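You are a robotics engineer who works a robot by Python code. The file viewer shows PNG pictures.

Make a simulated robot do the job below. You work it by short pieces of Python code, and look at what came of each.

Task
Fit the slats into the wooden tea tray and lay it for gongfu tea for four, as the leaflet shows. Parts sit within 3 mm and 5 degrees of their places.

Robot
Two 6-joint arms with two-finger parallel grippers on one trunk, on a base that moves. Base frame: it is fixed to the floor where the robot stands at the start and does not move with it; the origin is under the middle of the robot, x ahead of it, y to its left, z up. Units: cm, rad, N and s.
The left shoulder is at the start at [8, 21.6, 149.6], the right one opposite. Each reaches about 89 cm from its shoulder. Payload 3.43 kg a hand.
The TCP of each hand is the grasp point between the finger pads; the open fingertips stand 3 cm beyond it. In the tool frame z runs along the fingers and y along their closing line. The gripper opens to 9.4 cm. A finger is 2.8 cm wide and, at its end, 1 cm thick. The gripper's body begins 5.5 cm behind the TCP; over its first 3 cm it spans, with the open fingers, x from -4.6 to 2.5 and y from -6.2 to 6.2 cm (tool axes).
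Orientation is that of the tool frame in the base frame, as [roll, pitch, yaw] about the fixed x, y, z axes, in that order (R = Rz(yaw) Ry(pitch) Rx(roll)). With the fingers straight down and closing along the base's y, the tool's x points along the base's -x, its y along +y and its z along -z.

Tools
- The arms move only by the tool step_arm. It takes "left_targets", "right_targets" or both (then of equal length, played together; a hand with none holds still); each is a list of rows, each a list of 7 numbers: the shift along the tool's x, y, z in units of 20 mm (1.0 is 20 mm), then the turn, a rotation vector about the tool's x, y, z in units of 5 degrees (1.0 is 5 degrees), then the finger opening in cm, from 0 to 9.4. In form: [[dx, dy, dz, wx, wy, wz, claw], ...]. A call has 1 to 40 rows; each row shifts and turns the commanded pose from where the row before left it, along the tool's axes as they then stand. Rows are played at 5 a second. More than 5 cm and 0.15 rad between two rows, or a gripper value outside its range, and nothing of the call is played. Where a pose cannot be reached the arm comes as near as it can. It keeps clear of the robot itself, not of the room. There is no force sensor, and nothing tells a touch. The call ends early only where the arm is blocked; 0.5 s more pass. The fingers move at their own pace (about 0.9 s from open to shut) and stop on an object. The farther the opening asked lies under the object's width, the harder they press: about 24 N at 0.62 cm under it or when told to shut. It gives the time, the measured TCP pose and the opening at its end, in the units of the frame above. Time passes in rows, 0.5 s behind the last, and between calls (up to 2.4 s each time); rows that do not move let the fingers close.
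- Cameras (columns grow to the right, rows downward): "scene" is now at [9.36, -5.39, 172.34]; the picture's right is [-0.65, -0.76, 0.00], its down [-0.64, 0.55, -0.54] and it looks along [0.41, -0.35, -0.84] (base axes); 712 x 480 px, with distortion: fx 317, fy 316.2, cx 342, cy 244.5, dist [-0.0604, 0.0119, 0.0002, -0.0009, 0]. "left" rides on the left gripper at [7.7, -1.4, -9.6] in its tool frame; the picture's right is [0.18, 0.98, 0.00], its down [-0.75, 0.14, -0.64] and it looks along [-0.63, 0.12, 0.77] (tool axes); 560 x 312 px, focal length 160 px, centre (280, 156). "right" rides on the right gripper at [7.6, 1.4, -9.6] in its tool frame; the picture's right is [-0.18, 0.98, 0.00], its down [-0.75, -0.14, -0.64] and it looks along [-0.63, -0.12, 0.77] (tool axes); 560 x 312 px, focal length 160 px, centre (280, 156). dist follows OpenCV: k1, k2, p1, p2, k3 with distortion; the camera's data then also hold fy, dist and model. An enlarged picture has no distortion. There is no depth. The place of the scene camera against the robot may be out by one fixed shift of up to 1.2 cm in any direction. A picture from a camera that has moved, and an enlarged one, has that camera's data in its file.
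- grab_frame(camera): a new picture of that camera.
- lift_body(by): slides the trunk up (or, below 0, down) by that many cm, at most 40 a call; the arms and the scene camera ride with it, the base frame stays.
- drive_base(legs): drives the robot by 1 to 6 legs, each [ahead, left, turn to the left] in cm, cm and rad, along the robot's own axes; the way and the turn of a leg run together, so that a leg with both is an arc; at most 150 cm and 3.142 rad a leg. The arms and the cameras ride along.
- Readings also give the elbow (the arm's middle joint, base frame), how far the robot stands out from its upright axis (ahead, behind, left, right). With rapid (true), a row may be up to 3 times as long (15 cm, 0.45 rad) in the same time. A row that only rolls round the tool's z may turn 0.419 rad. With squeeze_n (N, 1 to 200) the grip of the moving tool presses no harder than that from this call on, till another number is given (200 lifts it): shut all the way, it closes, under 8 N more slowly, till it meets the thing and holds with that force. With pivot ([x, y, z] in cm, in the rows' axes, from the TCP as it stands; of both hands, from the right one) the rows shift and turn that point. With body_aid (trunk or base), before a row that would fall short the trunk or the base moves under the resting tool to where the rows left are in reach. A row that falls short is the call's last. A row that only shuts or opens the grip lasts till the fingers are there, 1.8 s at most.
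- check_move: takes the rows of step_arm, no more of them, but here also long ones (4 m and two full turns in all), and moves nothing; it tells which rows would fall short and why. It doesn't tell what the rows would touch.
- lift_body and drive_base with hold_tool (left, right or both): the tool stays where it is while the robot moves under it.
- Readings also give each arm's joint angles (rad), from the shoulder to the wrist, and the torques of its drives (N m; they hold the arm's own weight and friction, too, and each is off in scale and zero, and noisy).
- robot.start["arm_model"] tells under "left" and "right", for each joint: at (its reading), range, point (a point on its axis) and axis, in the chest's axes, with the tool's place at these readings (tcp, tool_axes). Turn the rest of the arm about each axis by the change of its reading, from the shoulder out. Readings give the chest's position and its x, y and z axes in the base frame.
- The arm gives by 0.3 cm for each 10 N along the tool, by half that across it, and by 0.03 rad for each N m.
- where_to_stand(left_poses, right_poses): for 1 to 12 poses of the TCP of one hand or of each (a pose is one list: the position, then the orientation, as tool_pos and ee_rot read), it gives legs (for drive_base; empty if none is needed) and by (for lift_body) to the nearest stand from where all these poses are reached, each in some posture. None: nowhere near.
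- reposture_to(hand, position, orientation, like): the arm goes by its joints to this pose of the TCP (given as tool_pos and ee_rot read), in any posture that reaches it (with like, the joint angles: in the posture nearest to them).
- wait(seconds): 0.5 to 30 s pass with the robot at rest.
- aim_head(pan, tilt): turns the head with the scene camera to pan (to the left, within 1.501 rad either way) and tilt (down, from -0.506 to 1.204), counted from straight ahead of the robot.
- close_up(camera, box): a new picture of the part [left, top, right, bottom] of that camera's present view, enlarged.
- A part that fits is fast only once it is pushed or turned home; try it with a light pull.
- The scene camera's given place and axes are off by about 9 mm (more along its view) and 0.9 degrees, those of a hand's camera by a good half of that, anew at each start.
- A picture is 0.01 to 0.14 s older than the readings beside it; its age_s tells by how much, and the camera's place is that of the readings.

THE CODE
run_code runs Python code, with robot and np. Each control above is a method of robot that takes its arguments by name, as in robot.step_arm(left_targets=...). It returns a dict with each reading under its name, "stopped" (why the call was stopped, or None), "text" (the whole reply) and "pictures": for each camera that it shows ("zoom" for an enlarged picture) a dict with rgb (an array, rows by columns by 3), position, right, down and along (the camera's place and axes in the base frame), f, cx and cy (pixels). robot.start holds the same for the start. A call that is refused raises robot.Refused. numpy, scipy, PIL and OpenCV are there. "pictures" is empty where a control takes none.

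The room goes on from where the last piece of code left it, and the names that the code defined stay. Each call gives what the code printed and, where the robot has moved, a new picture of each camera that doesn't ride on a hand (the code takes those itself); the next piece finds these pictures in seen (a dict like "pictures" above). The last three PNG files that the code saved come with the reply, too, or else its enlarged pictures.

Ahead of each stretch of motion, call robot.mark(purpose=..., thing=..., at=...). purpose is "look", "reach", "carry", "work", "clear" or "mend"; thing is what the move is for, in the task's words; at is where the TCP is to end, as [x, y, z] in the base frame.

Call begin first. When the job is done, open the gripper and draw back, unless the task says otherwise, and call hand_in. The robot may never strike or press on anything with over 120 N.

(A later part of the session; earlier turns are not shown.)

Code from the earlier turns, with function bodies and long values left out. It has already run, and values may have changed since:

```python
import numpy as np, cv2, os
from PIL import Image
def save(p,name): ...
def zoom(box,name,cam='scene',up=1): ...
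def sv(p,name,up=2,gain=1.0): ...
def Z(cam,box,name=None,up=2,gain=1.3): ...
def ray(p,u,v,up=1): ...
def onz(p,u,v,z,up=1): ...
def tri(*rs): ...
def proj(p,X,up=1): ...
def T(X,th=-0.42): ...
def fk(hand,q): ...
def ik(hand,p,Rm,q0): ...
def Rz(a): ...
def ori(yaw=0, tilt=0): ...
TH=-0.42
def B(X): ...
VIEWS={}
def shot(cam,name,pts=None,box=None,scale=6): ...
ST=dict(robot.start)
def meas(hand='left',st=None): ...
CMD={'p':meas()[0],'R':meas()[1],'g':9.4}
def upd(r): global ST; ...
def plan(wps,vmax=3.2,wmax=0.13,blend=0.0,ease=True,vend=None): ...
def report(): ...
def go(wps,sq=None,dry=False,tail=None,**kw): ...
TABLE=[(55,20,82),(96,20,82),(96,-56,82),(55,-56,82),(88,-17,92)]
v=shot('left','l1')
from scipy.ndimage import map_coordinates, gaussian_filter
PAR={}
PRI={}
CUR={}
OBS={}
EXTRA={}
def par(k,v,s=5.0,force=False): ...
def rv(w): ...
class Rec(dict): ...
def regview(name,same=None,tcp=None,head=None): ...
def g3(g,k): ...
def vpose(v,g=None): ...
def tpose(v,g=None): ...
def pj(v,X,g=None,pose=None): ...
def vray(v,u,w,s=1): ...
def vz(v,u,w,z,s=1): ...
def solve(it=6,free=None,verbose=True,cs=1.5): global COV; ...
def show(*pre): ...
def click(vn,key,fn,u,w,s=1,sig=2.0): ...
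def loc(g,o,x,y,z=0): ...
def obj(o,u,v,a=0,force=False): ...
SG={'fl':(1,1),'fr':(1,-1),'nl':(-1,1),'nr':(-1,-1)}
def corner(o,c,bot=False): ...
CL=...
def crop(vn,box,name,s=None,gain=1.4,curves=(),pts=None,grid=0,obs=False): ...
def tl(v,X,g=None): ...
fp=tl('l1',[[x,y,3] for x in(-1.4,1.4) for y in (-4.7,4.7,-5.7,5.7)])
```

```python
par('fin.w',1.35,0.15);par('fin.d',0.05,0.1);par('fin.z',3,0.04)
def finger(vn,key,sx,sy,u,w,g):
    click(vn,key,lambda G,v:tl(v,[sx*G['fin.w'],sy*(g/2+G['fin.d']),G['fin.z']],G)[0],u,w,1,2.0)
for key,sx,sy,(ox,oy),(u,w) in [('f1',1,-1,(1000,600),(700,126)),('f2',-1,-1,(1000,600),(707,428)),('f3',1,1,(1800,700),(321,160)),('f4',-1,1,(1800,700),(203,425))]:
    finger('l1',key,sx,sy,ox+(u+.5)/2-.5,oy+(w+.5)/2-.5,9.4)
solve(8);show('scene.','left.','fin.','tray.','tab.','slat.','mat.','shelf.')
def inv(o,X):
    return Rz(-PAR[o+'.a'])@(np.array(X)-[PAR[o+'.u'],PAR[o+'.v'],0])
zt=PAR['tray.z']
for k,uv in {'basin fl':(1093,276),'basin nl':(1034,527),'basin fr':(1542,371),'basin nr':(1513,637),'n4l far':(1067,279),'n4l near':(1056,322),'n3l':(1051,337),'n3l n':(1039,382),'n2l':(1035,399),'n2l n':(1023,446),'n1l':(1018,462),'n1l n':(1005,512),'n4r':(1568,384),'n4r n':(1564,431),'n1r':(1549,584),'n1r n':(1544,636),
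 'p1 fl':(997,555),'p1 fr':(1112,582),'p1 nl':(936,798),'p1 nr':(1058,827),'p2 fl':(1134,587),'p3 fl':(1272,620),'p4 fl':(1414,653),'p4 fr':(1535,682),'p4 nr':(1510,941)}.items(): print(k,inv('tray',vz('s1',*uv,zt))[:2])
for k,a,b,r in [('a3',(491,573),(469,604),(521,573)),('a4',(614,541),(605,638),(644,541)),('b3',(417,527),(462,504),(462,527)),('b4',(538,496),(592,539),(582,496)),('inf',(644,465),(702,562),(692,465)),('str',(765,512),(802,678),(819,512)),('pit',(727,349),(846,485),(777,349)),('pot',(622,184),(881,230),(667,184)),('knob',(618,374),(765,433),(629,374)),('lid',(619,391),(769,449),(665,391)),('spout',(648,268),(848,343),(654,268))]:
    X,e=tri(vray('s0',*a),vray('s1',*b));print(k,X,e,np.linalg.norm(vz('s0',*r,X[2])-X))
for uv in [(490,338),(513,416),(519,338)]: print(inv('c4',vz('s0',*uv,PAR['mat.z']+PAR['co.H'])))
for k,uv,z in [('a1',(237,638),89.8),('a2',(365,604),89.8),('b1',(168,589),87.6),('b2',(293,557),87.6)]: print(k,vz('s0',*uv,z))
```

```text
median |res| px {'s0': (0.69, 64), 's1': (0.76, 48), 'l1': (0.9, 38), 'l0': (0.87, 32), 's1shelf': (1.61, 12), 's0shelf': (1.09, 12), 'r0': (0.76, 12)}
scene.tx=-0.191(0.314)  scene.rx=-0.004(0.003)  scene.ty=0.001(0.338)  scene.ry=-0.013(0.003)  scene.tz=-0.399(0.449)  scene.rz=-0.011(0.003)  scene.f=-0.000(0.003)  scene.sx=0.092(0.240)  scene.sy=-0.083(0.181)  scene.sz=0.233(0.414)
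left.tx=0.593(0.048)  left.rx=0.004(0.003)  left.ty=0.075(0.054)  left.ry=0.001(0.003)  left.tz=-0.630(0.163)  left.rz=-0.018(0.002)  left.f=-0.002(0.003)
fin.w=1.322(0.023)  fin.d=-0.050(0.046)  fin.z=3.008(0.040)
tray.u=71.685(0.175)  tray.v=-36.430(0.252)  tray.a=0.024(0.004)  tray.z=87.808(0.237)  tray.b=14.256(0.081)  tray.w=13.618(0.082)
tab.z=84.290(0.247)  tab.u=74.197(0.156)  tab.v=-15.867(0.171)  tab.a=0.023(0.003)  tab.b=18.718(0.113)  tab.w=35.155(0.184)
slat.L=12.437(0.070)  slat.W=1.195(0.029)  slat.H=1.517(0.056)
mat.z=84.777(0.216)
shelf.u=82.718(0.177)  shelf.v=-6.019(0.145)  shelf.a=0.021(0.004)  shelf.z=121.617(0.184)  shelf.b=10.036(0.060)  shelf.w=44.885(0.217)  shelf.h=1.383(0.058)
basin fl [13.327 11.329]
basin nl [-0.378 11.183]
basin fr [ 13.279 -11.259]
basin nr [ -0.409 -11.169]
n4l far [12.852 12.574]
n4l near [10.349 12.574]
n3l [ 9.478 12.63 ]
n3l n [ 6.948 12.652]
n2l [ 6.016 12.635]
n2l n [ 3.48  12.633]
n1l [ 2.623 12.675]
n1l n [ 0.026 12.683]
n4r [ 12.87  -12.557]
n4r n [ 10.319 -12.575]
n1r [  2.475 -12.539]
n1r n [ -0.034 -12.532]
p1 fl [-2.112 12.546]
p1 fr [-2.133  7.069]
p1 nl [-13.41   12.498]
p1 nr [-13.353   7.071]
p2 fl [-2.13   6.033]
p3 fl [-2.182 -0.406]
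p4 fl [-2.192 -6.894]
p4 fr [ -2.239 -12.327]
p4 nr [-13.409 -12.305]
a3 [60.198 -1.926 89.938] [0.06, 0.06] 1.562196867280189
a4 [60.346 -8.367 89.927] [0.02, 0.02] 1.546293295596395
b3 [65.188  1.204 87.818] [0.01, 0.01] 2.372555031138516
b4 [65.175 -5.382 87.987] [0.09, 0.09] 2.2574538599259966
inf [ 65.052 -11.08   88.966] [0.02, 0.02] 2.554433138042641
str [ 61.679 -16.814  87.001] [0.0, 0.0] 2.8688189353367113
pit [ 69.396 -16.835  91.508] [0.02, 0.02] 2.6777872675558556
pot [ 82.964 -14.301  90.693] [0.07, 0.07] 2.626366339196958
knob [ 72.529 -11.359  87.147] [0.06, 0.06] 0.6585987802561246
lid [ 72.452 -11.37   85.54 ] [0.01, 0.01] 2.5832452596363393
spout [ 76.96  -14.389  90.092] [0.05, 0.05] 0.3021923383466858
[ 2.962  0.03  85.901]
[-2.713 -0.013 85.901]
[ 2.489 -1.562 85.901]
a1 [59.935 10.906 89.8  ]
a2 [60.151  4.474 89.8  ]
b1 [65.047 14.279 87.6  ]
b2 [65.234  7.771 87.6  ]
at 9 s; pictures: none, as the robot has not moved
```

```python
PRI['fin.d']=(0.05,0.25)
def seg(name,fa,fb,n=24,m=0.08):
    def fn(g,v,t,fa=fa,fb=fb):
        t=(m+(1-2*m)*np.asarray(t))[:,None];return fa(g,v)*(1-t)+fb(g,v)*t
    CUR[name]=dict(fn=fn,n=n)
def rect(name,o,fx,fz,n=(24,24),sides='flnr'):
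    # fx(g)->(x0,x1,y0,y1)
    def c(i,j): 
        def f(g,v):
            b=fx(g);return loc(g,o,b[i],b[2+j],fz(g))
        return f
    for s,(a,b,k) in {'f':(c(1,0),c(1,1),n[1]),'n':(c(0,0),c(0,1),n[1]),'l':(c(0,1),c(1,1),n[0]),'r':(c(0,0),c(1,0),n[0])}.items():
        if s in sides: seg(f'{name}:{s}',a,b,k)
def circ(name,fc,fr,n=48):
    def fn(g,v,t):
        t=np.asarray(t)*2*np.pi*(n-1)/n;return fc(g,v)+fr(g)*np.stack([np.cos(t),np.sin(t),0*t],1)
    CUR[name]=dict(fn=fn,n=n)
for k,x in {'tray.p0':-13.38,'tray.p1':-2.17,'tray.pw':2.72,'tray.pp':6.48,'tray.pc':0.0,'tray.n0':1.27,'tray.np':3.44,'tray.nw':1.27,'tray.nl':12.6,'tray.bl':11.23,'tray.b0':-0.4,'tray.b1':13.3,'tray.nd':0.8,'tray.pd':0.3}.items(): par(k,x,0.5)
rect('tray.o','tray',lambda g:(-g['tray.b'],g['tray.b'],-g['tray.w'],g['tray.w']),lambda g:g['tray.z'],(40,40))
for i in range(4):
    rect(f'tray.p{i+1}','tray',lambda g,i=i:(g['tray.p0'],g['tray.p1'],(1.5-i)*g['tray.pp']-g['tray.pw'],(1.5-i)*g['tray.pp']+g['tray.pw']),lambda g:g['tray.z'],(20,12))
    rect(f'tray.nL{i+1}','tray',lambda g,i=i:(g['tray.n0']+i*g['tray.np']-g['tray.nw'],g['tray.n0']+i*g['tray.np']+g['tray.nw'],g['tray.bl'],g['tray.nl']),lambda g:g['tray.z'],(8,5),'fln')
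    rect(f'tray.nR{i+1}','tray',lambda g,i=i:(g['tray.n0']+i*g['tray.np']-g['tray.nw'],g['tray.n0']+i*g['tray.np']+g['tray.nw'],-g['tray.nl'],-g['tray.bl']),lambda g:g['tray.z'],(8,5),'frn')
rect('tray.bas','tray',lambda g:(g['tray.b0'],g['tray.b1'],-g['tray.bl'],g['tray.bl']),lambda g:g['tray.z'],(30,30),'fn')
def slatcur(o,fz): rect(o+'.t',o,lambda g:(-g['slat.W'],g['slat.W'],-g['slat.L'],g['slat.L']),fz,(8,50))
for o in ('sN1','sF1'): slatcur(o,lambda g:g['mat.z']+2*g['slat.H'])
par('co.r',1.63,0.3);par('co.e',2.8,0.3);par('co.e2',2.8,0.3)
def cocur(o,fz):
    rect(o+'.t',o,lambda g:(-g['co.L'],g['co.L'],-g['co.W'],g['co.W']),fz,(24,12))
    circ(o+'.rf',lambda g,v:loc(g,o,g['co.e'],0,fz(g)),lambda g:g['co.r'],32);circ(o+'.rn',lambda g,v:loc(g,o,-g['co.e2'],0,fz(g)),lambda g:g['co.r'],32)
for i in range(4): cocur(f'c{i+1}',lambda g:g['mat.z']+g['co.H'])
def rnd(o,typ,u,v,base='mat.z',force=False):
    par(o+'.u',u,2,force);par(o+'.v',v,2,force)
    for k in RING[typ]:
        circ(f'{o}.{k}',lambda g,vw,k=k:np.array([g[o+'.u'],g[o+'.v'],g[base]+g[f'{typ}.'+RING[typ][k][1]]]),lambda g,k=k:g[f'{typ}.'+RING[typ][k][0]])
RING={t:{'o':('ro','h'),'i':('ri','h')} for t in ('A','Bw','I','S','J','P')};RING['Ld']={'o':('ro','h')}
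for t,(ro,ri,h) in {'A':(1.55,1.3,5.15),'Bw':(2.3,2.1,3.1),'I':(2.55,1.8,4.2),'S':(2.85,1.9,2.25),'J':(2.68,2.4,6.75),'P':(2.62,2.3,5.9),'Ld':(2.55,0,0.75)}.items(): par(t+'.ro',ro,.4);par(t+'.ri',ri,.4);par(t+'.h',h,1)
for o,t,u,v in [('a1','A',59.9,10.9),('a2','A',60.05,4.5),('a3','A',60.2,-1.93),('a4','A',60.35,-8.37),('b1','Bw',64.9,14.2),('b2','Bw',65.05,7.7),('b3','Bw',65.19,1.2),('b4','Bw',65.25,-5.35),('inf','I',65.05,-11.08),('str','S',61.68,-16.81),('jug','J',69.4,-16.83),('pot','P',82.96,-14.3),('lid','Ld',72.45,-11.37)]: rnd(o,t,u,v)
def prep(v):
    if 'G' not in v:
        a=np.log(v['rgb'].astype(np.float32)+12);v['G']=cv2.GaussianBlur(a,(0,0),1.0)
    return v['G']
def edges(vn,names,rad=5,thr=0.012,sig=1.5,mask=None,trange=None,sgn=0):
    v=VIEWS[vn];G=prep(v);H,W=G.shape[:2]
    if isinstance(names,str): names=[names]
    keys=[k for k in CUR if any(k.startswith(n) for n in names)]
    mk=mask if mask is not None else v.get('mask')
    for k in keys:
        c=CUR[k];t=np.linspace(0,1,c['n'])
        if trange is not None: t=t[trange(t)]
        OBS.pop((vn,k),None)
        if len(t)==0: continue
        uv=pj(v,c['fn'](PAR,v,t));tg=pj(v,c['fn'](PAR,v,t+1e-3))-uv
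        ok=np.isfinite(uv).all(1)&np.isfinite(tg).all(1)&(uv[:,0]>rad+6)&(uv[:,0]<W-rad-6)&(uv[:,1]>rad+6)&(uv[:,1]<H-rad-6)
        t,uv,tg=t[ok],uv[ok],tg[ok]
        if mk is not None and len(t): ok=mk[uv[:,1].astype(int),uv[:,0].astype(int)]==0;t,uv,tg=t[ok],uv[ok],tg[ok]
        if len(t)<2: continue
        tg/=np.linalg.norm(tg,axis=1)[:,None];n=np.stack([tg[:,1],-tg[:,0]],1);s=np.arange(-rad-1,rad+1.01,0.5)
        pr=0
        for a in (-2,0,2):
            Q=(uv[:,None]+n[:,None]*s[None,:,None]+tg[:,None]*a).astype(np.float32);pr=pr+cv2.remap(G,Q[...,0],Q[...,1],cv2.INTER_CUBIC)/3
        d=pr[:,2:]-pr[:,:-2];gm=np.sqrt((d**2).mean(2));ss=s[1:-1]
        if sgn: gm=gm*(np.sign(d.mean(2))==sgn)
        pk=np.zeros_like(gm);pk[:,1:-1]=gm[:,1:-1]*((gm[:,1:-1]>=gm[:,2:])&(gm[:,1:-1]>gm[:,:-2]))
        j=np.argmax(pk*np.exp(-(ss/(0.7*rad))**2),1);i=np.arange(len(t));ok=(pk[i,j]>thr)
        j=np.clip(j,1,len(ss)-2);a,b,cc=gm[i,j-1],gm[i,j],gm[i,j+1];off=ss[j]+0.5*np.clip(0.5*(a-cc)/np.minimum(a-2*b+cc,-1e-9),-.5,.5)
        if ok.sum()>=2: OBS[(vn,k)]=dict(fn=c['fn'],t=t[ok],uv=(uv+n*off[:,None])[ok],n=n[ok],sig=sig*(1.5 if v['cam']!='scene' else 1))
def setmask(vn,polys,s=1):
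    v=VIEWS[vn];m=np.zeros(v['rgb'].shape[:2],np.uint8)
    for p in polys: cv2.fillPoly(m,[np.round(np.array(p)/s).astype(np.int32)],1)
    m|=cv2.dilate((v['rgb'].max(2)==0).astype(np.uint8),np.ones((9,9),np.uint8));v['mask']=m
setmask('s0',[[(850,400),(900,340),(980,328),(1060,360),(1105,410),(1200,850),(780,850)]])
setmask('s1',[[(0,0),(300,0),(340,135),(420,170),(465,290),(400,362),(355,362),(445,1000),(0,1106)]])
setmask('l1',[[(0,520),(520,520),(700,350),(748,355),(748,470),(700,575),(1060,625),(1040,500),(1072,424),(1110,428),(1170,500),(1230,625),(1400,1030),(0,1030)]],.55)
setmask('l0',[[(640,950),(760,770),(925,585),(1030,515),(1090,520),(1090,700),(1020,840),(1631,900),(1631,1103),(640,1103)]],.8)
setmask('r0',[[(300,600),(370,440),(560,190),(640,110),(690,105),(732,210),(685,365),(1180,300),(1125,20),(1511,20),(1511,609)]],.7)
SETS={'s0':['tray.','sN1','sF1','c1','c2','c3','c4','a','b','inf','str','jug','pot','lid'],'s1':['tray.','sN1','sF1','c2','c3','c4','a3','a4','b3','b4','inf','str','jug','pot','lid'],
'l1':['c1','c2','c3','c4','a','b','inf','lid','sN1','sF1'],'l0':['c2','c3','c4','a1','a2','a3','b','inf','pot','lid','sN1','sF1'],'r0':['tray.o','tray.p']}
for rad in (7,4,3):
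    for vn,ns in SETS.items(): edges(vn,ns,rad*(1.5 if vn[0]=='l' else 1))
    solve(4)
show('scene.','left.','fin.','tray.','tab.','slat.','mat.','shelf.','co.','A.','Bw.','I.','S.','J.','P.','Ld.')
crop('s1',[300,0,1650,1000],'a.png',obs=True);crop('l1',[1250,0,3200,1200],'b.png',obs=True);crop('s0',None,'c.png',obs=True);
```

```text
median |res| px {'s0': (0.22, 2510), 's1': (0.23, 2028), 'l1': (0.61, 1464), 'l0': (0.53, 1425), 's1shelf': (1.43, 12), 's0shelf': (1.48, 12), 'r0': (0.28, 210)}
median |res| px {'s0': (0.17, 2513), 's1': (0.15, 2027), 'l1': (0.26, 1466), 'l0': (0.32, 1422), 's1shelf': (1.29, 12), 's0shelf': (1.59, 12), 'r0': (0.47, 208)}
median |res| px {'s0': (0.17, 2513), 's1': (0.15, 2027), 'l1': (0.23, 1466), 'l0': (0.31, 1421), 's1shelf': (1.29, 12), 's0shelf': (1.59, 12), 'r0': (0.45, 208)}
scene.tx=-0.108(0.222)  scene.rx=-0.001(0.002)  scene.ty=0.382(0.279)  scene.ry=-0.014(0.002)  scene.tz=-0.560(0.406)  scene.rz=-0.010(0.003)  scene.f=0.000(0.002)  scene.sx=0.313(0.170)  scene.sy=-0.074(0.145)  scene.sz=0.183(0.399)
left.tx=0.615(0.036)  left.rx=0.000(0.002)  left.ty=0.032(0.042)  left.ry=0.000(0.002)  left.tz=-0.790(0.120)  left.rz=-0.019(0.002)  left.f=0.000(0.001)
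fin.w=1.337(0.021)  fin.d=-0.013(0.039)  fin.z=3.011(0.040)
tray.u=71.622(0.131)  tray.v=-36.282(0.202)  tray.a=0.020(0.003)  tray.z=88.062(0.160)  tray.b=14.290(0.053)  tray.w=13.592(0.051)  tray.p0=-13.451(0.051)  tray.p1=-2.106(0.014)  tray.pw=2.754(0.011)  tray.pp=6.443(0.024)  tray.pc=0.000  tray.n0=1.293(0.015)  tray.np=3.423(0.014)  tray.nw=1.278(0.009)  tray.nl=12.559(0.047)  tray.bl=11.230(0.500)  tray.b0=-0.460(0.014)  tray.b1=13.289(0.051)  tray.nd=0.800  tray.pd=0.300
tab.z=84.467(0.174)  tab.u=74.142(0.120)  tab.v=-15.803(0.144)  tab.a=0.023(0.003)  tab.b=18.701(0.090)  tab.w=35.066(0.138)
slat.L=12.463(0.048)  slat.W=1.211(0.006)  slat.H=1.565(0.041)
mat.z=84.888(0.183)
shelf.u=82.619(0.138)  shelf.v=-5.990(0.126)  shelf.a=0.021(0.003)  shelf.z=121.686(0.135)  shelf.b=10.037(0.051)  shelf.w=44.871(0.171)  shelf.h=1.401(0.057)
co.L=5.481(0.021)  co.W=2.564(0.010)  co.H=1.329(0.080)  co.r=1.666(0.007)  co.e=2.823(0.013)  co.e2=2.815(0.013)
A.ro=1.563(0.006)  A.ri=1.287(0.005)  A.h=4.998(0.083)
Bw.ro=2.364(0.009)  Bw.ri=2.234(0.009)  Bw.h=3.064(0.081)
I.ro=2.554(0.011)  I.ri=1.801(0.008)  I.h=4.277(0.082)
S.ro=2.906(0.013)  S.ri=1.951(0.011)  S.h=2.055(0.088)
J.ro=2.711(0.013)  J.ri=2.411(0.012)  J.h=6.591(0.090)
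P.ro=2.606(0.012)  P.ri=2.310(0.011)  P.h=5.794(0.084)
Ld.ro=2.596(0.011)  Ld.ri=0.000  Ld.h=0.675(0.081)
a.png s1 origin 300 0 scale 1.0
b.png l1 origin 1250 0 scale 0.7179
c.png s0 origin 0 0 scale 0.9743
at 9 s; pictures: a.png, b.png, c.png
```

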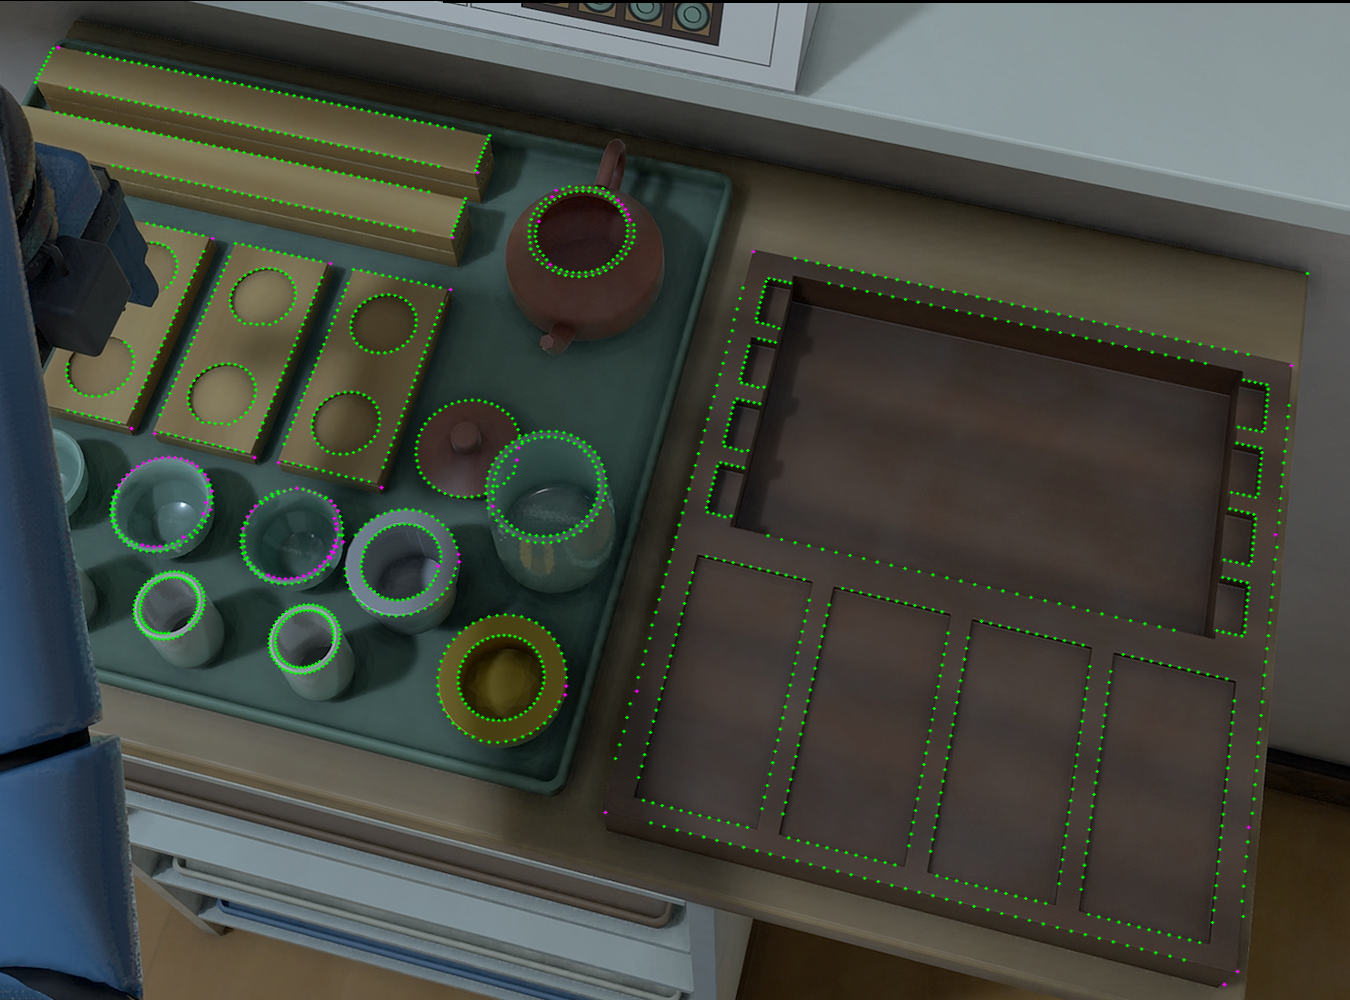

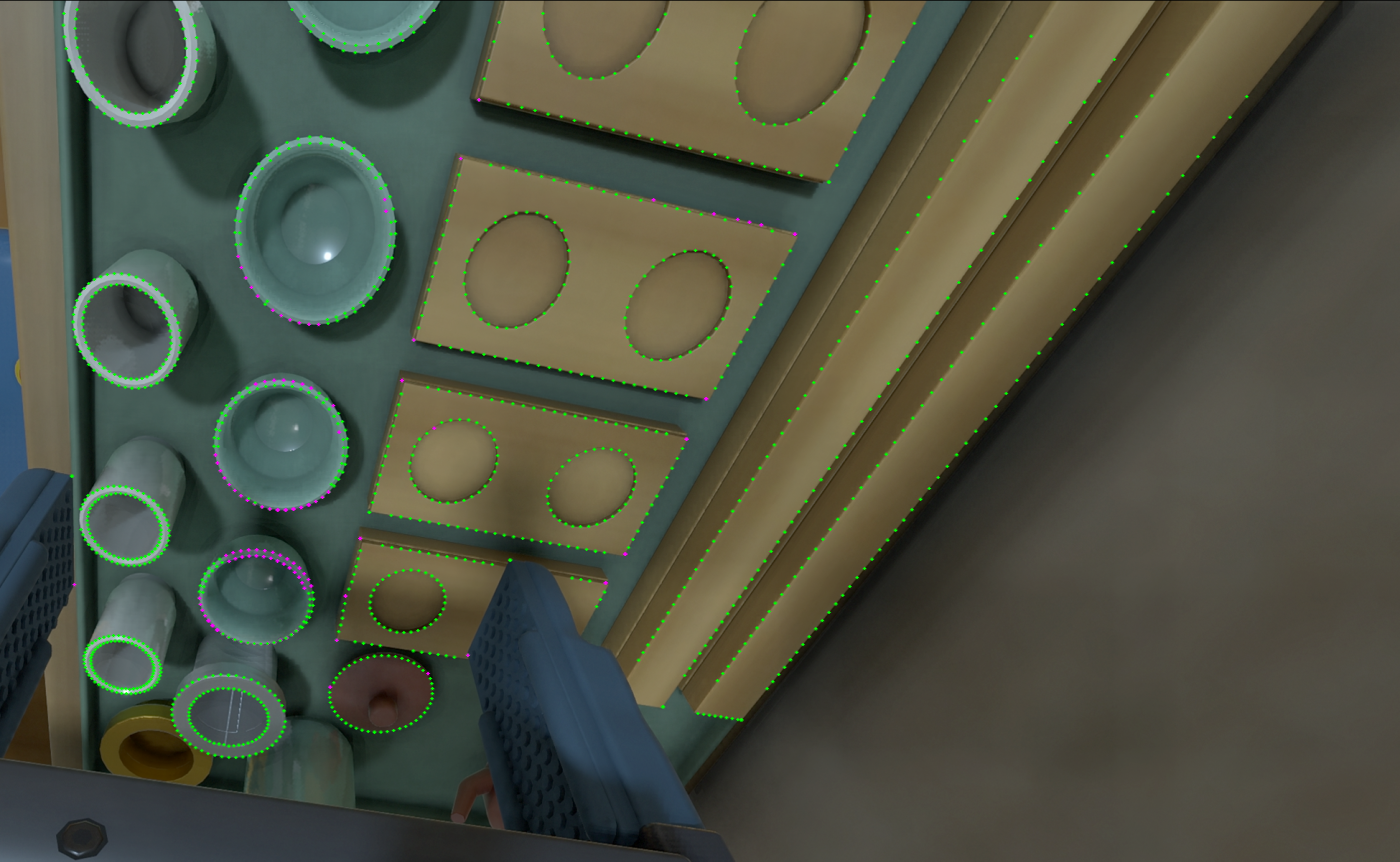

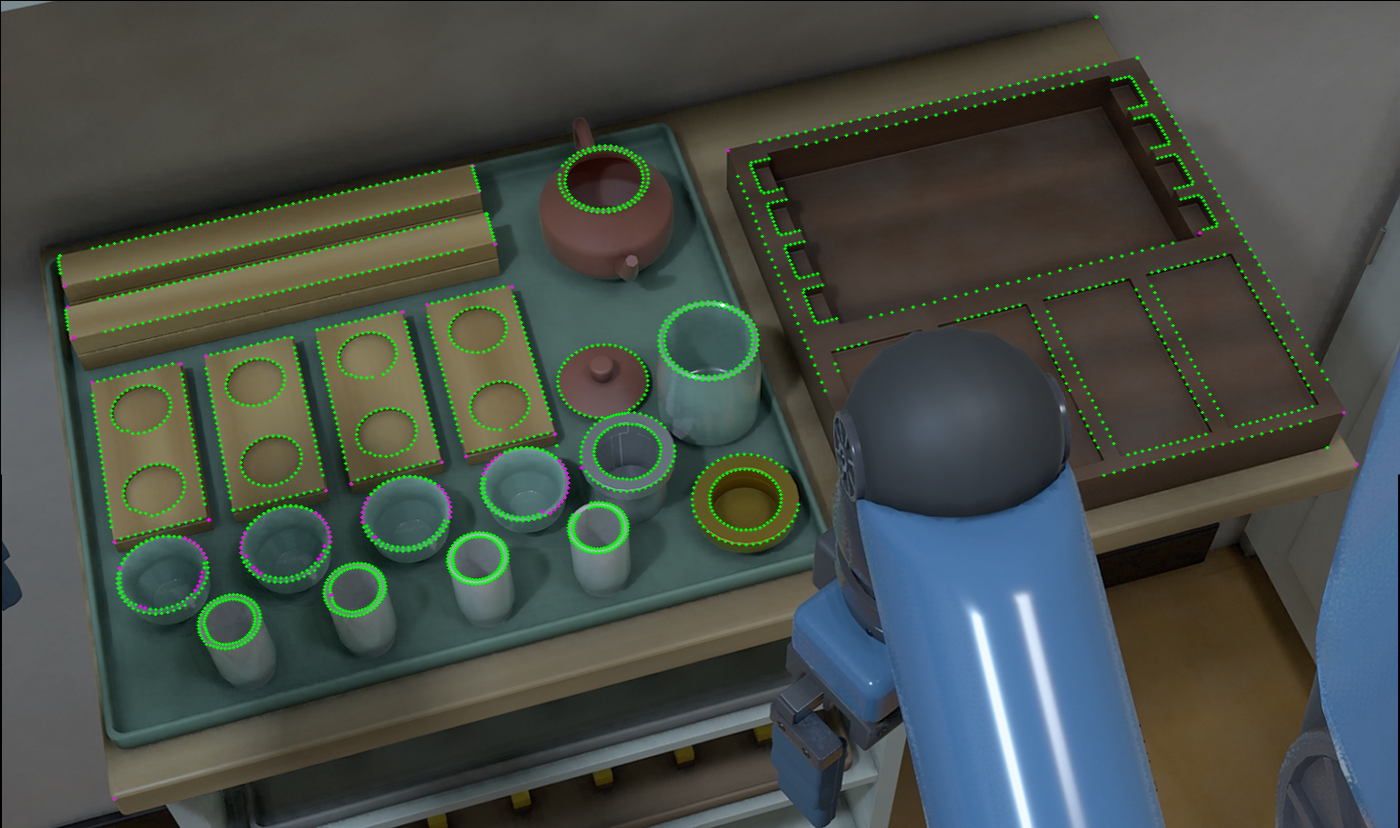

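```python
crop('s1',[980,240,1200,620],'a.png',s=3,gain=2.0)
crop('s0',[1090,50,1300,310],'b.png',s=4,gain=2.0)
crop('l0',[520,320,1020,860],'c.png',s=2,gain=1.5);
```

```text
a.png s1 origin 980 240 scale 3
b.png s0 origin 1090 50 scale 4
c.png l0 origin 520 320 scale 2
at 9 s; pictures: a.png, b.png, c.png
```

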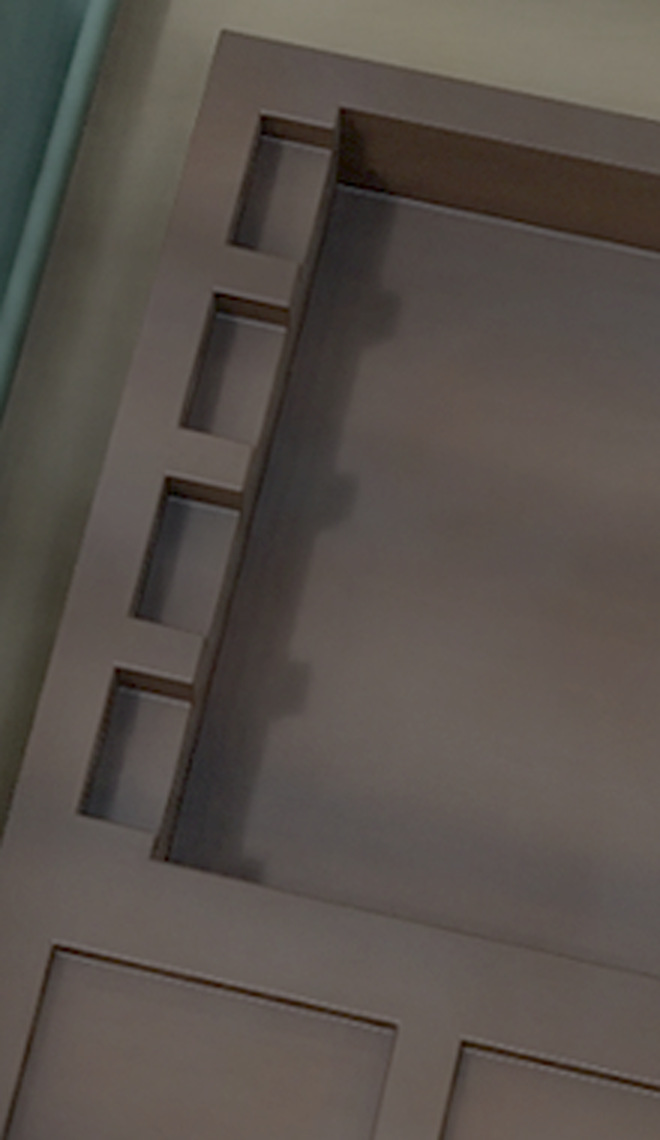

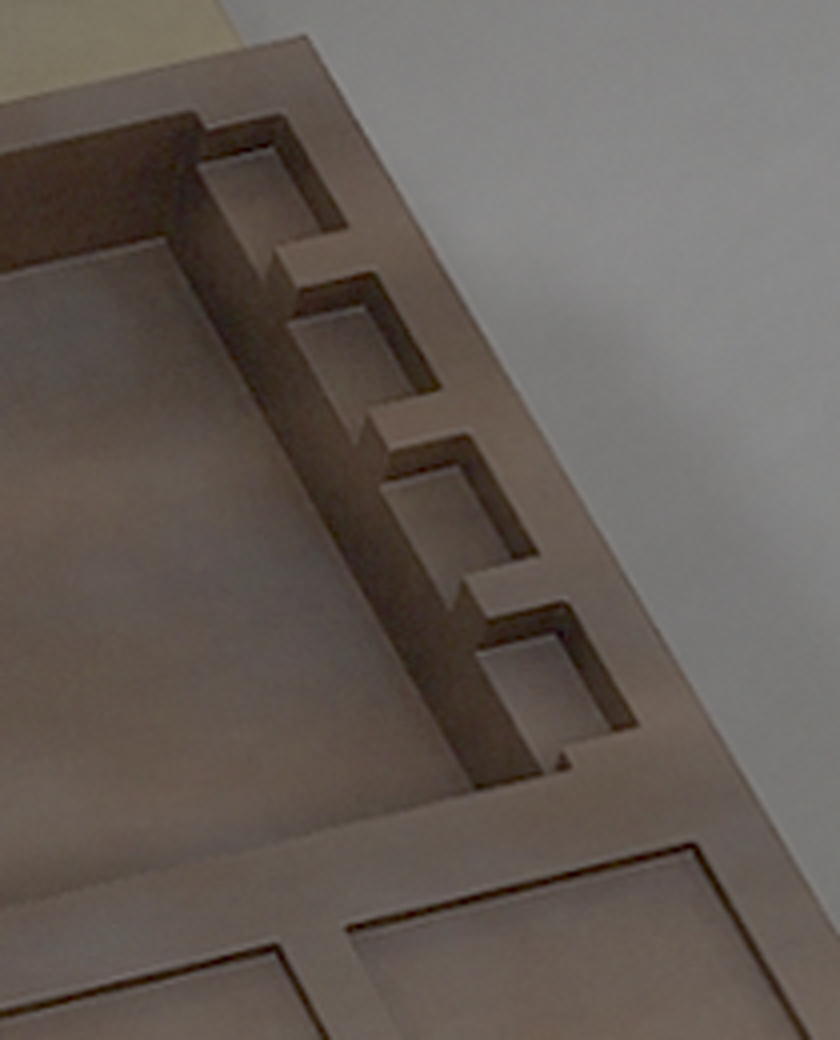

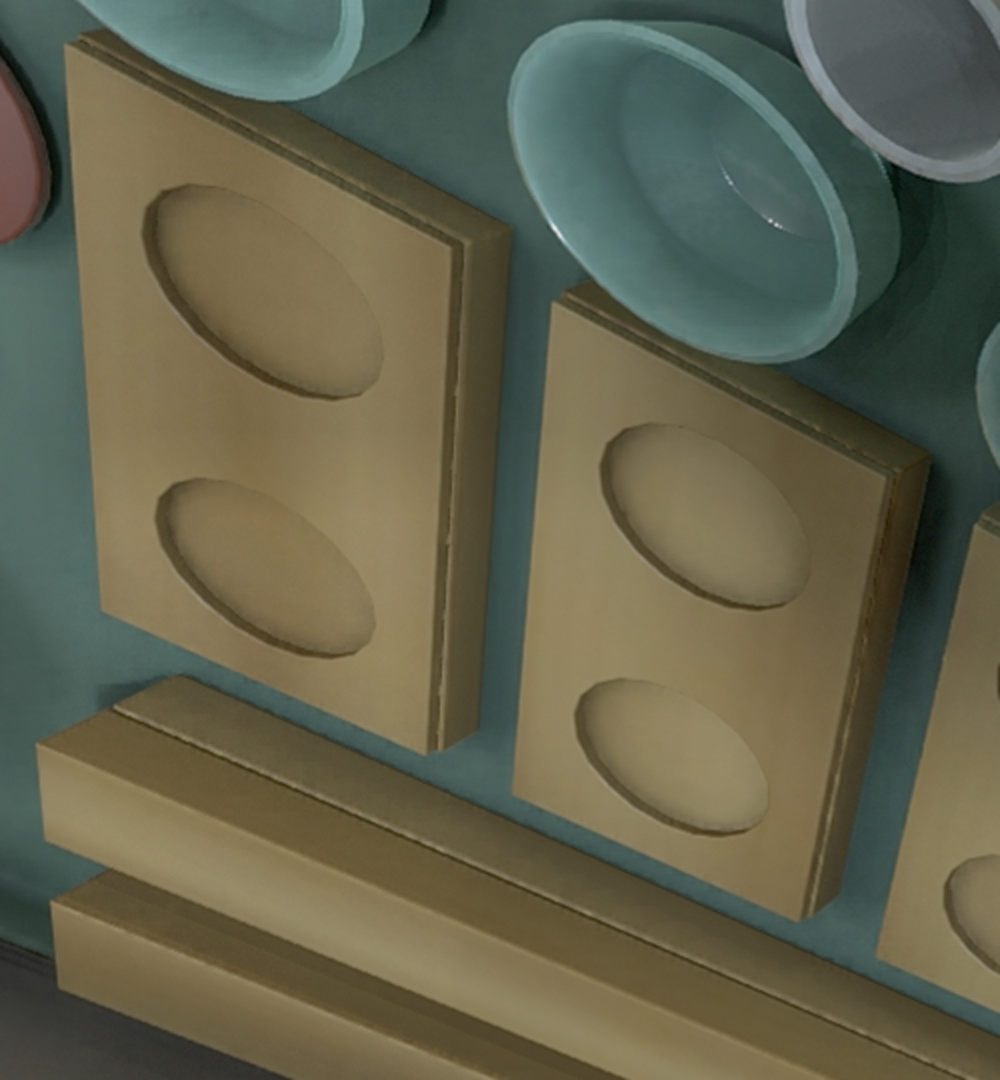

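```python
for i in range(4):
    rect(f'trd.nL{i+1}','tray',lambda g,i=i:(g['tray.n0']+i*g['tray.np']-g['tray.nw'],g['tray.n0']+i*g['tray.np']+g['tray.nw'],g['tray.bl'],g['tray.nl']),lambda g:g['tray.z']-g['tray.nd'],(8,5),'f')
    rect(f'trd.nR{i+1}','tray',lambda g,i=i:(g['tray.n0']+i*g['tray.np']-g['tray.nw'],g['tray.n0']+i*g['tray.np']+g['tray.nw'],-g['tray.nl'],-g['tray.bl']),lambda g:g['tray.z']-g['tray.nd'],(8,5),'f')
    rect(f'trd.p{i+1}','tray',lambda g,i=i:(g['tray.p0'],g['tray.p1'],(1.5-i)*g['tray.pp']-g['tray.pw'],(1.5-i)*g['tray.pp']+g['tray.pw']),lambda g:g['tray.z']-g['tray.pd'],(20,12),'f')
par('tray.bd',2.8,0.5)
rect('trd.bas','tray',lambda g:(g['tray.b0'],g['tray.b1'],-g['tray.bl'],g['tray.bl']),lambda g:g['tray.z']-g['tray.bd'],(30,30),'f')
par('co.i',0.04,0.03)
for o in('c1','c2','c3','c4'): rect('B'+o,o,lambda g:(-g['co.L']-g['co.i'],g['co.L']+g['co.i'],-g['co.W']-g['co.i'],g['co.W']+g['co.i']),lambda g:g['mat.z'],(24,12))
rect('BsN','sN0',lambda g:(-g['slat.W'],g['slat.W'],-g['slat.L'],g['slat.L']),lambda g:g['mat.z'],(8,50),'n')
rect('MsN','sN1',lambda g:(-g['slat.W'],g['slat.W'],-g['slat.L'],g['slat.L']),lambda g:g['mat.z']+g['slat.H'],(8,50),'n')
obj('sN0',PAR['sN1.u']-0.04,PAR['sN1.v'],PAR['sN1.a'],True)
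EXTRA['stack']=lambda g:np.array([(g['sN0.u']-g['sN1.u'])/0.06,(g['sN0.a']-g['sN1.a'])/0.004])
for k in list(OBS):
    if k[1].startswith('pt:') and k[1][3] in 'cs' and 'shelf' not in k[1] or (k[1][0]=='b' and k[1][1].isdigit() and k[1].endswith('.i')): OBS.pop(k)
for k in [k for k in CUR if k[0]=='b' and k.endswith('.i')]: CUR.pop(k)
for rad in (3,2):
    edges('s0',['trd.n','trd.bas','Bc1:n','Bc4:n','BsN','b'],rad);edges('s1',['trd.n','trd.bas','Bc4:n','Bc3:n','Bc4:r','Bc3:r','BsN','b3','b4'],rad)
    edges('l0',['Bc4:l','Bc3:l','BsN','b'],rad*2);edges('l1',['Bc3:l','Bc4:l','BsN','b'],rad*2)
    solve(3)
show('left.','fin.','tray.','tab.','slat.','mat.','co.','sN','sF','Bw.')
# leaflet: rectify by the tray's outline in the view from above
crop('s1shelf',[1500,1000,1840,1340],'a.png',s=3,gain=1.6)
crop('s0shelf',[1490,600,1800,900],'b.png',s=3,gain=1.6);
```

```text
median |res| px {'s0': (0.12, 2414), 's1': (0.12, 2078), 's1shelf': (1.26, 12), 's0shelf': (1.55, 12), 'r0': (0.45, 208), 'l1': (0.15, 1377), 'l0': (0.19, 1304)}
median |res| px {'s0': (0.12, 2412), 's1': (0.12, 2074), 's1shelf': (1.25, 12), 's0shelf': (1.55, 12), 'r0': (0.45, 208), 'l1': (0.16, 1375), 'l0': (0.19, 1301)}
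left.tx=0.613(0.036)  left.rx=0.000(0.002)  left.ty=0.030(0.042)  left.ry=0.000(0.002)  left.tz=-0.797(0.120)  left.rz=-0.019(0.002)  left.f=0.000(0.001)
fin.w=1.338(0.021)  fin.d=-0.012(0.039)  fin.z=3.011(0.040)
tray.u=71.628(0.131)  tray.v=-36.285(0.202)  tray.a=0.020(0.003)  tray.z=88.064(0.159)  tray.b=14.293(0.053)  tray.w=13.593(0.051)  tray.p0=-13.454(0.051)  tray.p1=-2.107(0.014)  tray.pw=2.754(0.011)  tray.pp=6.443(0.024)  tray.pc=0.000  tray.n0=1.291(0.014)  tray.np=3.425(0.014)  tray.nw=1.278(0.009)  tray.nl=12.559(0.047)  tray.bl=11.230(0.500)  tray.b0=-0.461(0.014)  tray.b1=13.293(0.051)  tray.nd=0.724(0.024)  tray.pd=0.300  tray.bd=2.744(0.029)
tab.z=84.468(0.174)  tab.u=74.155(0.120)  tab.v=-15.807(0.143)  tab.a=0.022(0.003)  tab.b=18.706(0.090)  tab.w=35.066(0.137)
slat.L=12.475(0.048)  slat.W=1.212(0.006)  slat.H=1.569(0.018)
mat.z=84.888(0.168)
co.L=5.480(0.021)  co.W=2.563(0.010)  co.H=1.335(0.031)  co.r=1.666(0.007)  co.e=2.815(0.013)  co.e2=2.826(0.013)  co.i=0.035(0.013)
sN1.u=83.260(0.119)  sN1.v=5.262(0.101)  sN1.a=0.020(0.003)  sN0.u=83.280(0.126)  sN0.v=6.222(2.247)  sN0.a=0.019(0.003)
sF1.u=87.292(0.132)  sF1.v=5.334(0.110)  sF1.a=0.020(0.003)  sF0.u=89.200  sF0.v=3.300  sF0.a=0.000
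Bw.ro=2.367(0.009)  Bw.ri=2.234  Bw.h=2.975(0.036)
a.png s1shelf origin 1500 1000 scale 3
b.png s0shelf origin 1490 600 scale 3
at 9 s; pictures: a.png, b.png
```

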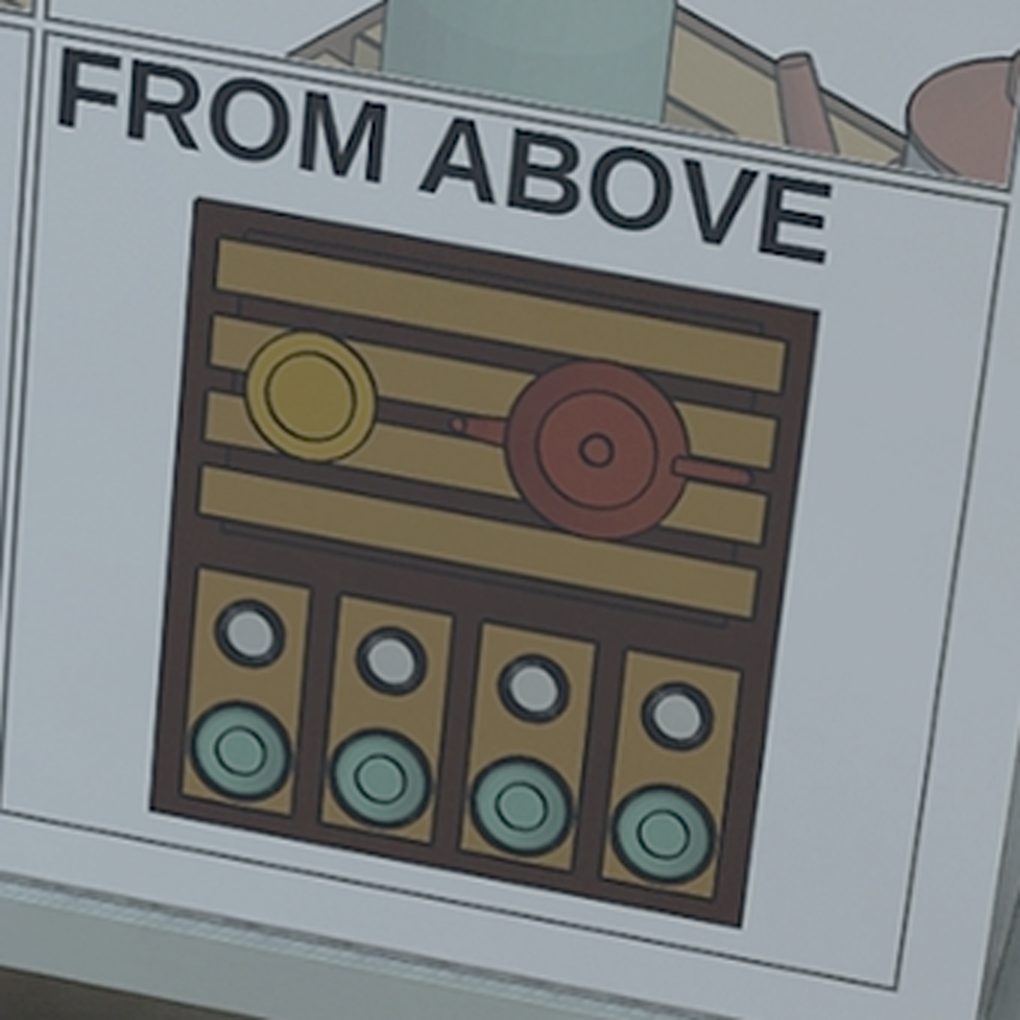

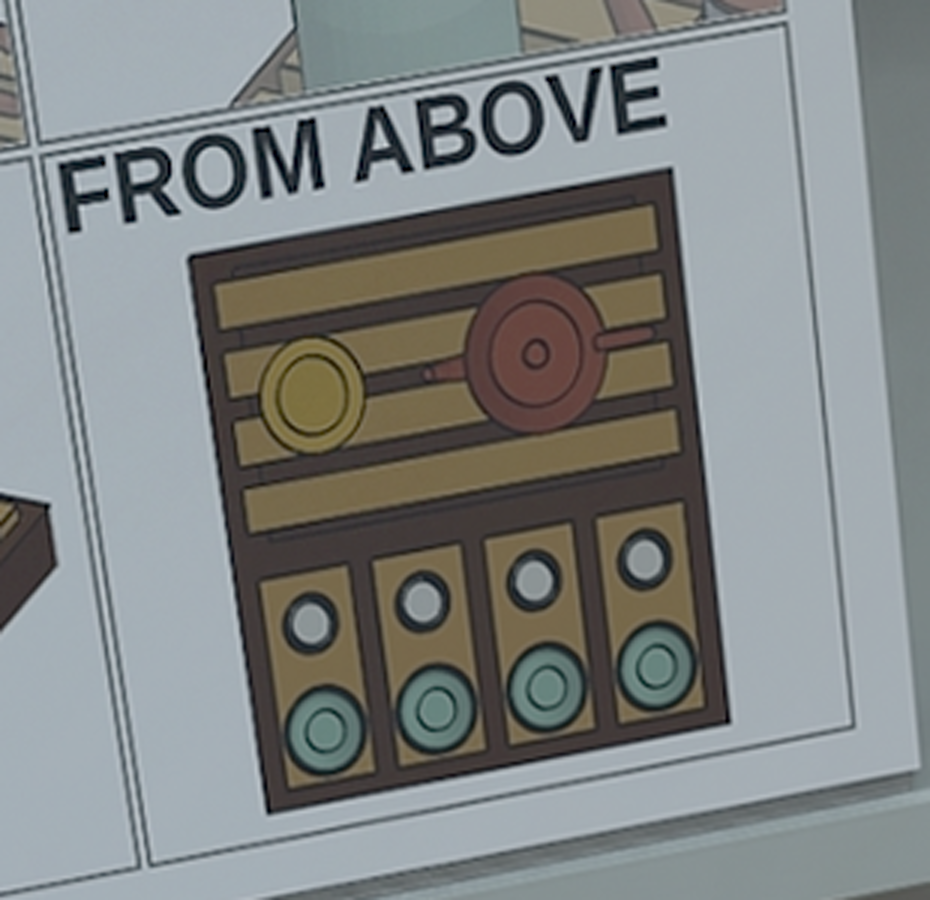

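```python
def leaf(vn,org,cs,name):
    K=30.;b,w=PAR['tray.b']+0.08,PAR['tray.w']+0.08
    src=np.float32([[org[0]+(x+.5)/3-.5,org[1]+(y+.5)/3-.5] for x,y in cs])
    m=lambda x,y:(500-K*y,500-K*x)
    dst=np.float32([m(b,w),m(b,-w),m(-b,-w),m(-b,w)])
    Hm=cv2.getPerspectiveTransform(src,dst)
    for it in range(3):
        im=cv2.warpPerspective(VIEWS[vn]['rgb'],Hm,(1000,1000),flags=cv2.INTER_CUBIC);g=cv2.GaussianBlur(im.astype(np.float32).mean(2),(0,0),1.5)
        # refine the outline
        ls=[]
        for ax,c in [(0,500-K*b),(0,500+K*b),(1,500-K*w),(1,500+K*w)]:
            xs=np.arange(130,870,20);ys=[]
            for x in xs:
                s=np.arange(-12,12.1,.25);pr=map_coordinates(g,[c+s,x+0*s] if ax==0 else [x+0*s,c+s],order=3);ys.append(c+s[np.argmax(np.abs(np.gradient(pr)))])
            ls.append(np.polyfit(xs,ys,1))
        def X(h,vv):
            x=500
            for _ in range(5): y=np.polyval(h,x);x=np.polyval(vv,y)
            return x,y
        cur=np.float32([X(ls[0],ls[2]),X(ls[0],ls[3]),X(ls[1],ls[3]),X(ls[1],ls[2])]);Hm=cv2.getPerspectiveTransform(cur,dst)@Hm
    a=np.linspace(0,2*np.pi,90,endpoint=False)
    from scipy.optimize import minimize
    def fit(x,y,r):
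        f=lambda p:map_coordinates(g,[500-K*(p[0]+p[2]*np.cos(a)),500-K*(p[1]+p[2]*np.sin(a))],order=3).mean()
        best=min(([x+i,y+j,r+k] for i in(-.3,-.15,0,.15,.3) for j in (-.3,-.15,0,.15,.3) for k in(-.1,0,.1)),key=f)
        return minimize(f,best,method='Nelder-Mead',options=dict(initial_simplex=np.array(best)+np.r_[np.zeros((1,3)),np.eye(3)*.04])).x
    for k,p in {'pot':(6.43,-4.6,4.0),'lid':(6.43,-4.6,2.6),'knob':(6.43,-4.6,.65),'str':(6.43,8,2.9),'str i':(6.43,8,1.95),'b1':(-10.6,9.66,1.1),'b4':(-10.6,-9.66,1.1),'b2':(-10.6,3.22,1.1),'a1':(-4.96,9.66,1.4),'a4':(-4.96,-9.66,1.4)}.items(): print(k,fit(*p))
    Image.fromarray((255*(im/255.)**(1/1.6)).astype(np.uint8)).save(name)
leaf('s1shelf',(1500,1000),[(195,197),(821,311),(741,928),(149,810)],'a.png')
leaf('s0shelf',(1490,600),[(187,257),(672,167),(732,722),(267,815)],'b.png')
```

```text
pot [ 6.419 -4.86   3.998]
lid [ 6.423 -4.843  2.613]
knob [ 6.423 -4.849  0.657]
str [6.424 7.832 2.927]
str i [6.425 7.833 1.943]
b1 [-10.587   9.637   1.096]
b4 [-10.588  -9.691   1.094]
b2 [-10.599   3.189   1.095]
a1 [-4.945  9.654  1.467]
a4 [-4.954 -9.667  1.469]
pot [ 6.411 -4.853  3.998]
lid [ 6.422 -4.825  2.618]
knob [ 6.42  -4.843  0.66 ]
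str [6.405 7.845 2.937]
str i [6.42  7.846 1.944]
b1 [-10.585   9.647   1.095]
b4 [-10.599  -9.683   1.097]
b2 [-10.591   3.208   1.091]
a1 [-4.948  9.671  1.443]
a4 [-4.964 -9.668  1.443]
at 9 s; pictures: a.png, b.png
```

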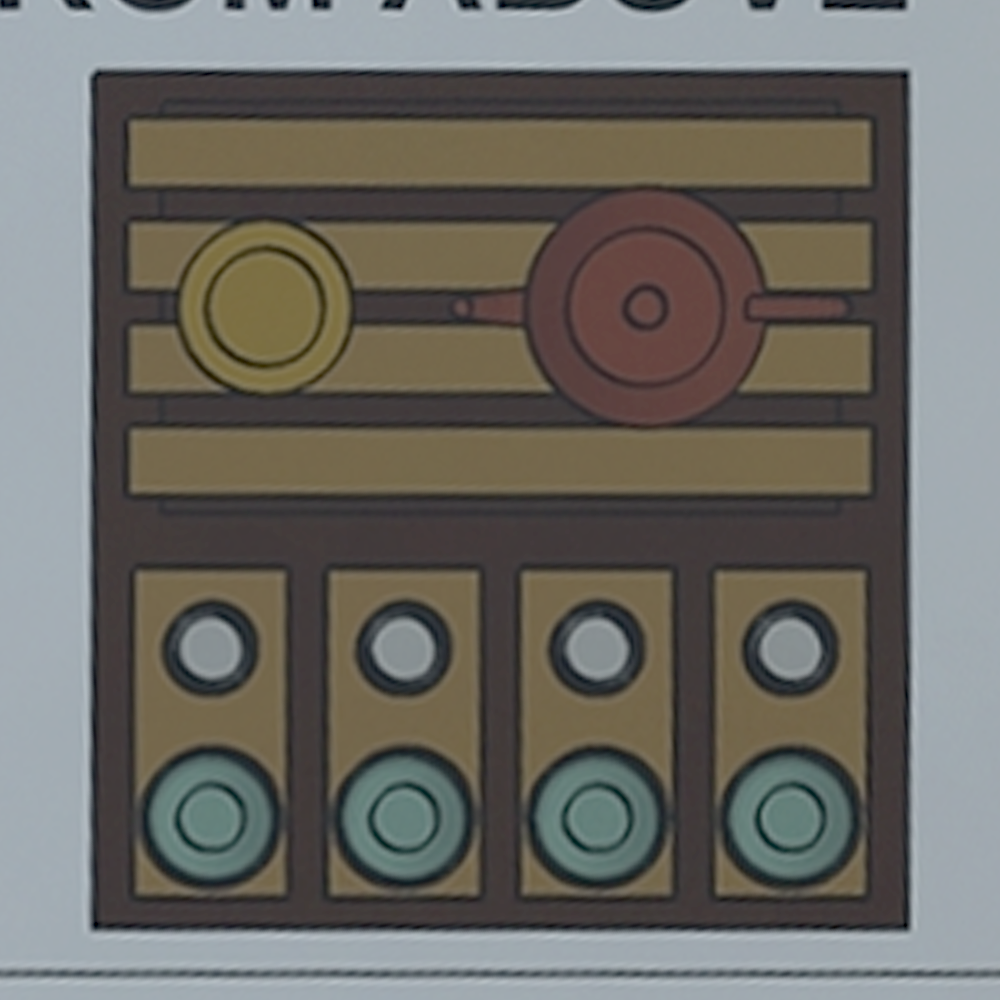

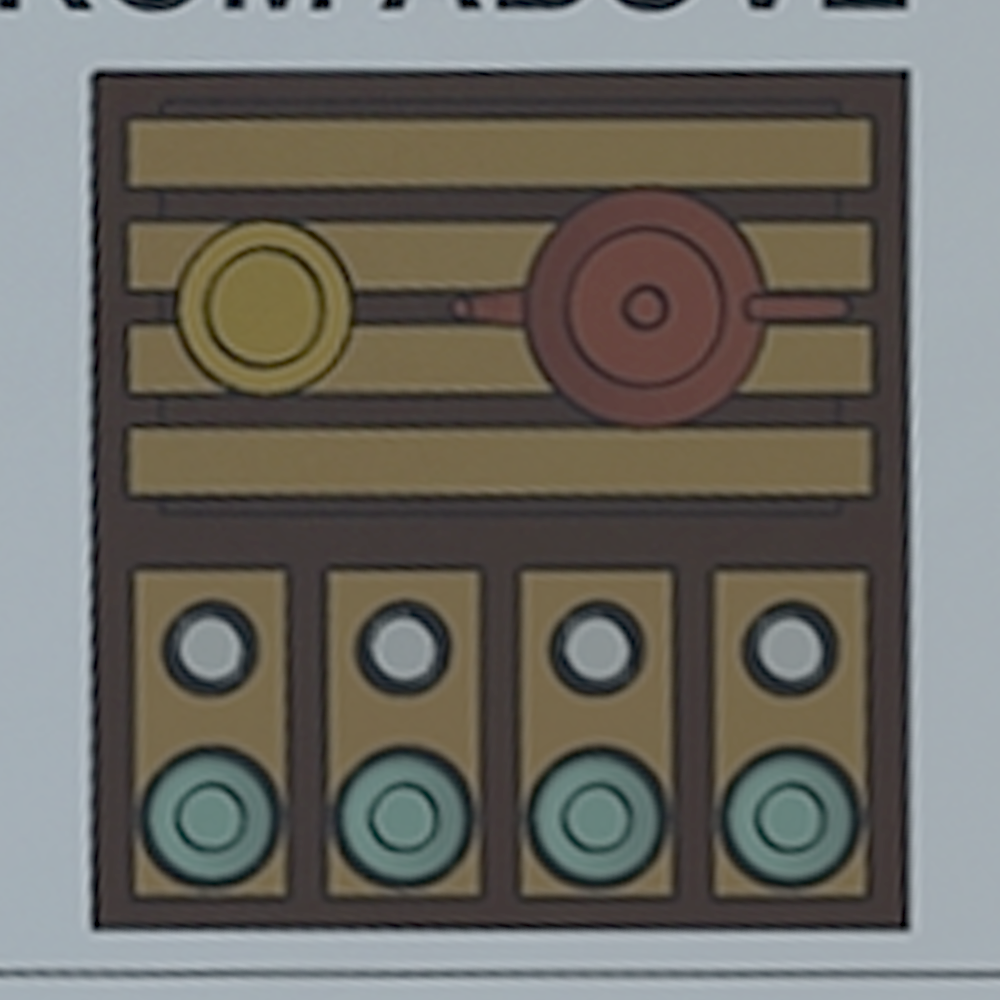

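```python
crop('s1',[1500,700,1692,860],'a.png',s=5,gain=2.2,grid=20)
crop('s1shelf',[2400,700,2745,1150],'b.png',s=2.4,gain=1.4,grid=50)
def tool_ray(vn,u,w,s=1):
    o,d=vray(vn,u,w,s);p,R=tpose(vn);return R.T@(o-p),R.T@d
for k,uv in {'rail bl':(572,567),'rail br':(1218,657),'rail tl':(481,694),'rail tr':(1273,781),'body l':(490,725),'body r':(1270,815),'slider':(441,655),'carr':(1263,688)}.items():
    o,d=tool_ray('l1',*uv,.55);print(k,[ (o+d*(x-o[0])/d[0]).round(2) for x in (2.5,2.0,1.6)])
print(o)
crop('s1',[0,0,520,400],'c.png',s=2.5,gain=2.0,pts=tl('l1',[[0,0,-20.5],[-4.6,0,-5.5],[-4.6,0,-8.5],[0,5.7,3],[0,4.7,3]]));
```

```text
a.png s1 origin 1500 700 scale 5
b.png s1shelf origin 2400 700 scale 2.4
rail bl [array([ 2.5 , -4.52, -5.5 ]), array([ 2.  , -4.82, -5.08]), array([ 1.6 , -5.07, -4.75])]
rail br [array([ 2.5 ,  4.47, -5.51]), array([ 2.  ,  4.96, -5.1 ]), array([ 1.6 ,  5.35, -4.76])]
rail tl [array([ 2.5 , -4.51, -7.29]), array([ 2.  , -4.82, -7.03]), array([ 1.6 , -5.06, -6.82])]
rail tr [array([ 2.5 ,  4.38, -7.3 ]), array([ 2.  ,  4.86, -7.04]), array([ 1.6 ,  5.25, -6.83])]
body l [array([ 2.5 , -4.25, -7.59]), array([ 2.  , -4.53, -7.36]), array([ 1.6 , -4.76, -7.17])]
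body r [array([ 2.5 ,  4.12, -7.7 ]), array([ 2.  ,  4.58, -7.48]), array([ 1.6 ,  4.95, -7.3 ])]
slider [array([ 2.5 , -5.13, -6.91]), array([ 2.  , -5.49, -6.62]), array([ 1.6 , -5.78, -6.39])]
carr [array([ 2.5 ,  4.96, -5.96]), array([ 2.  ,  5.5 , -5.58]), array([ 1.6 ,  5.92, -5.28])]
[  8.135  -1.042 -10.192]
c.png s1 origin 0 0 scale 2.5
at 9 s; pictures: a.png, b.png, c.png
```

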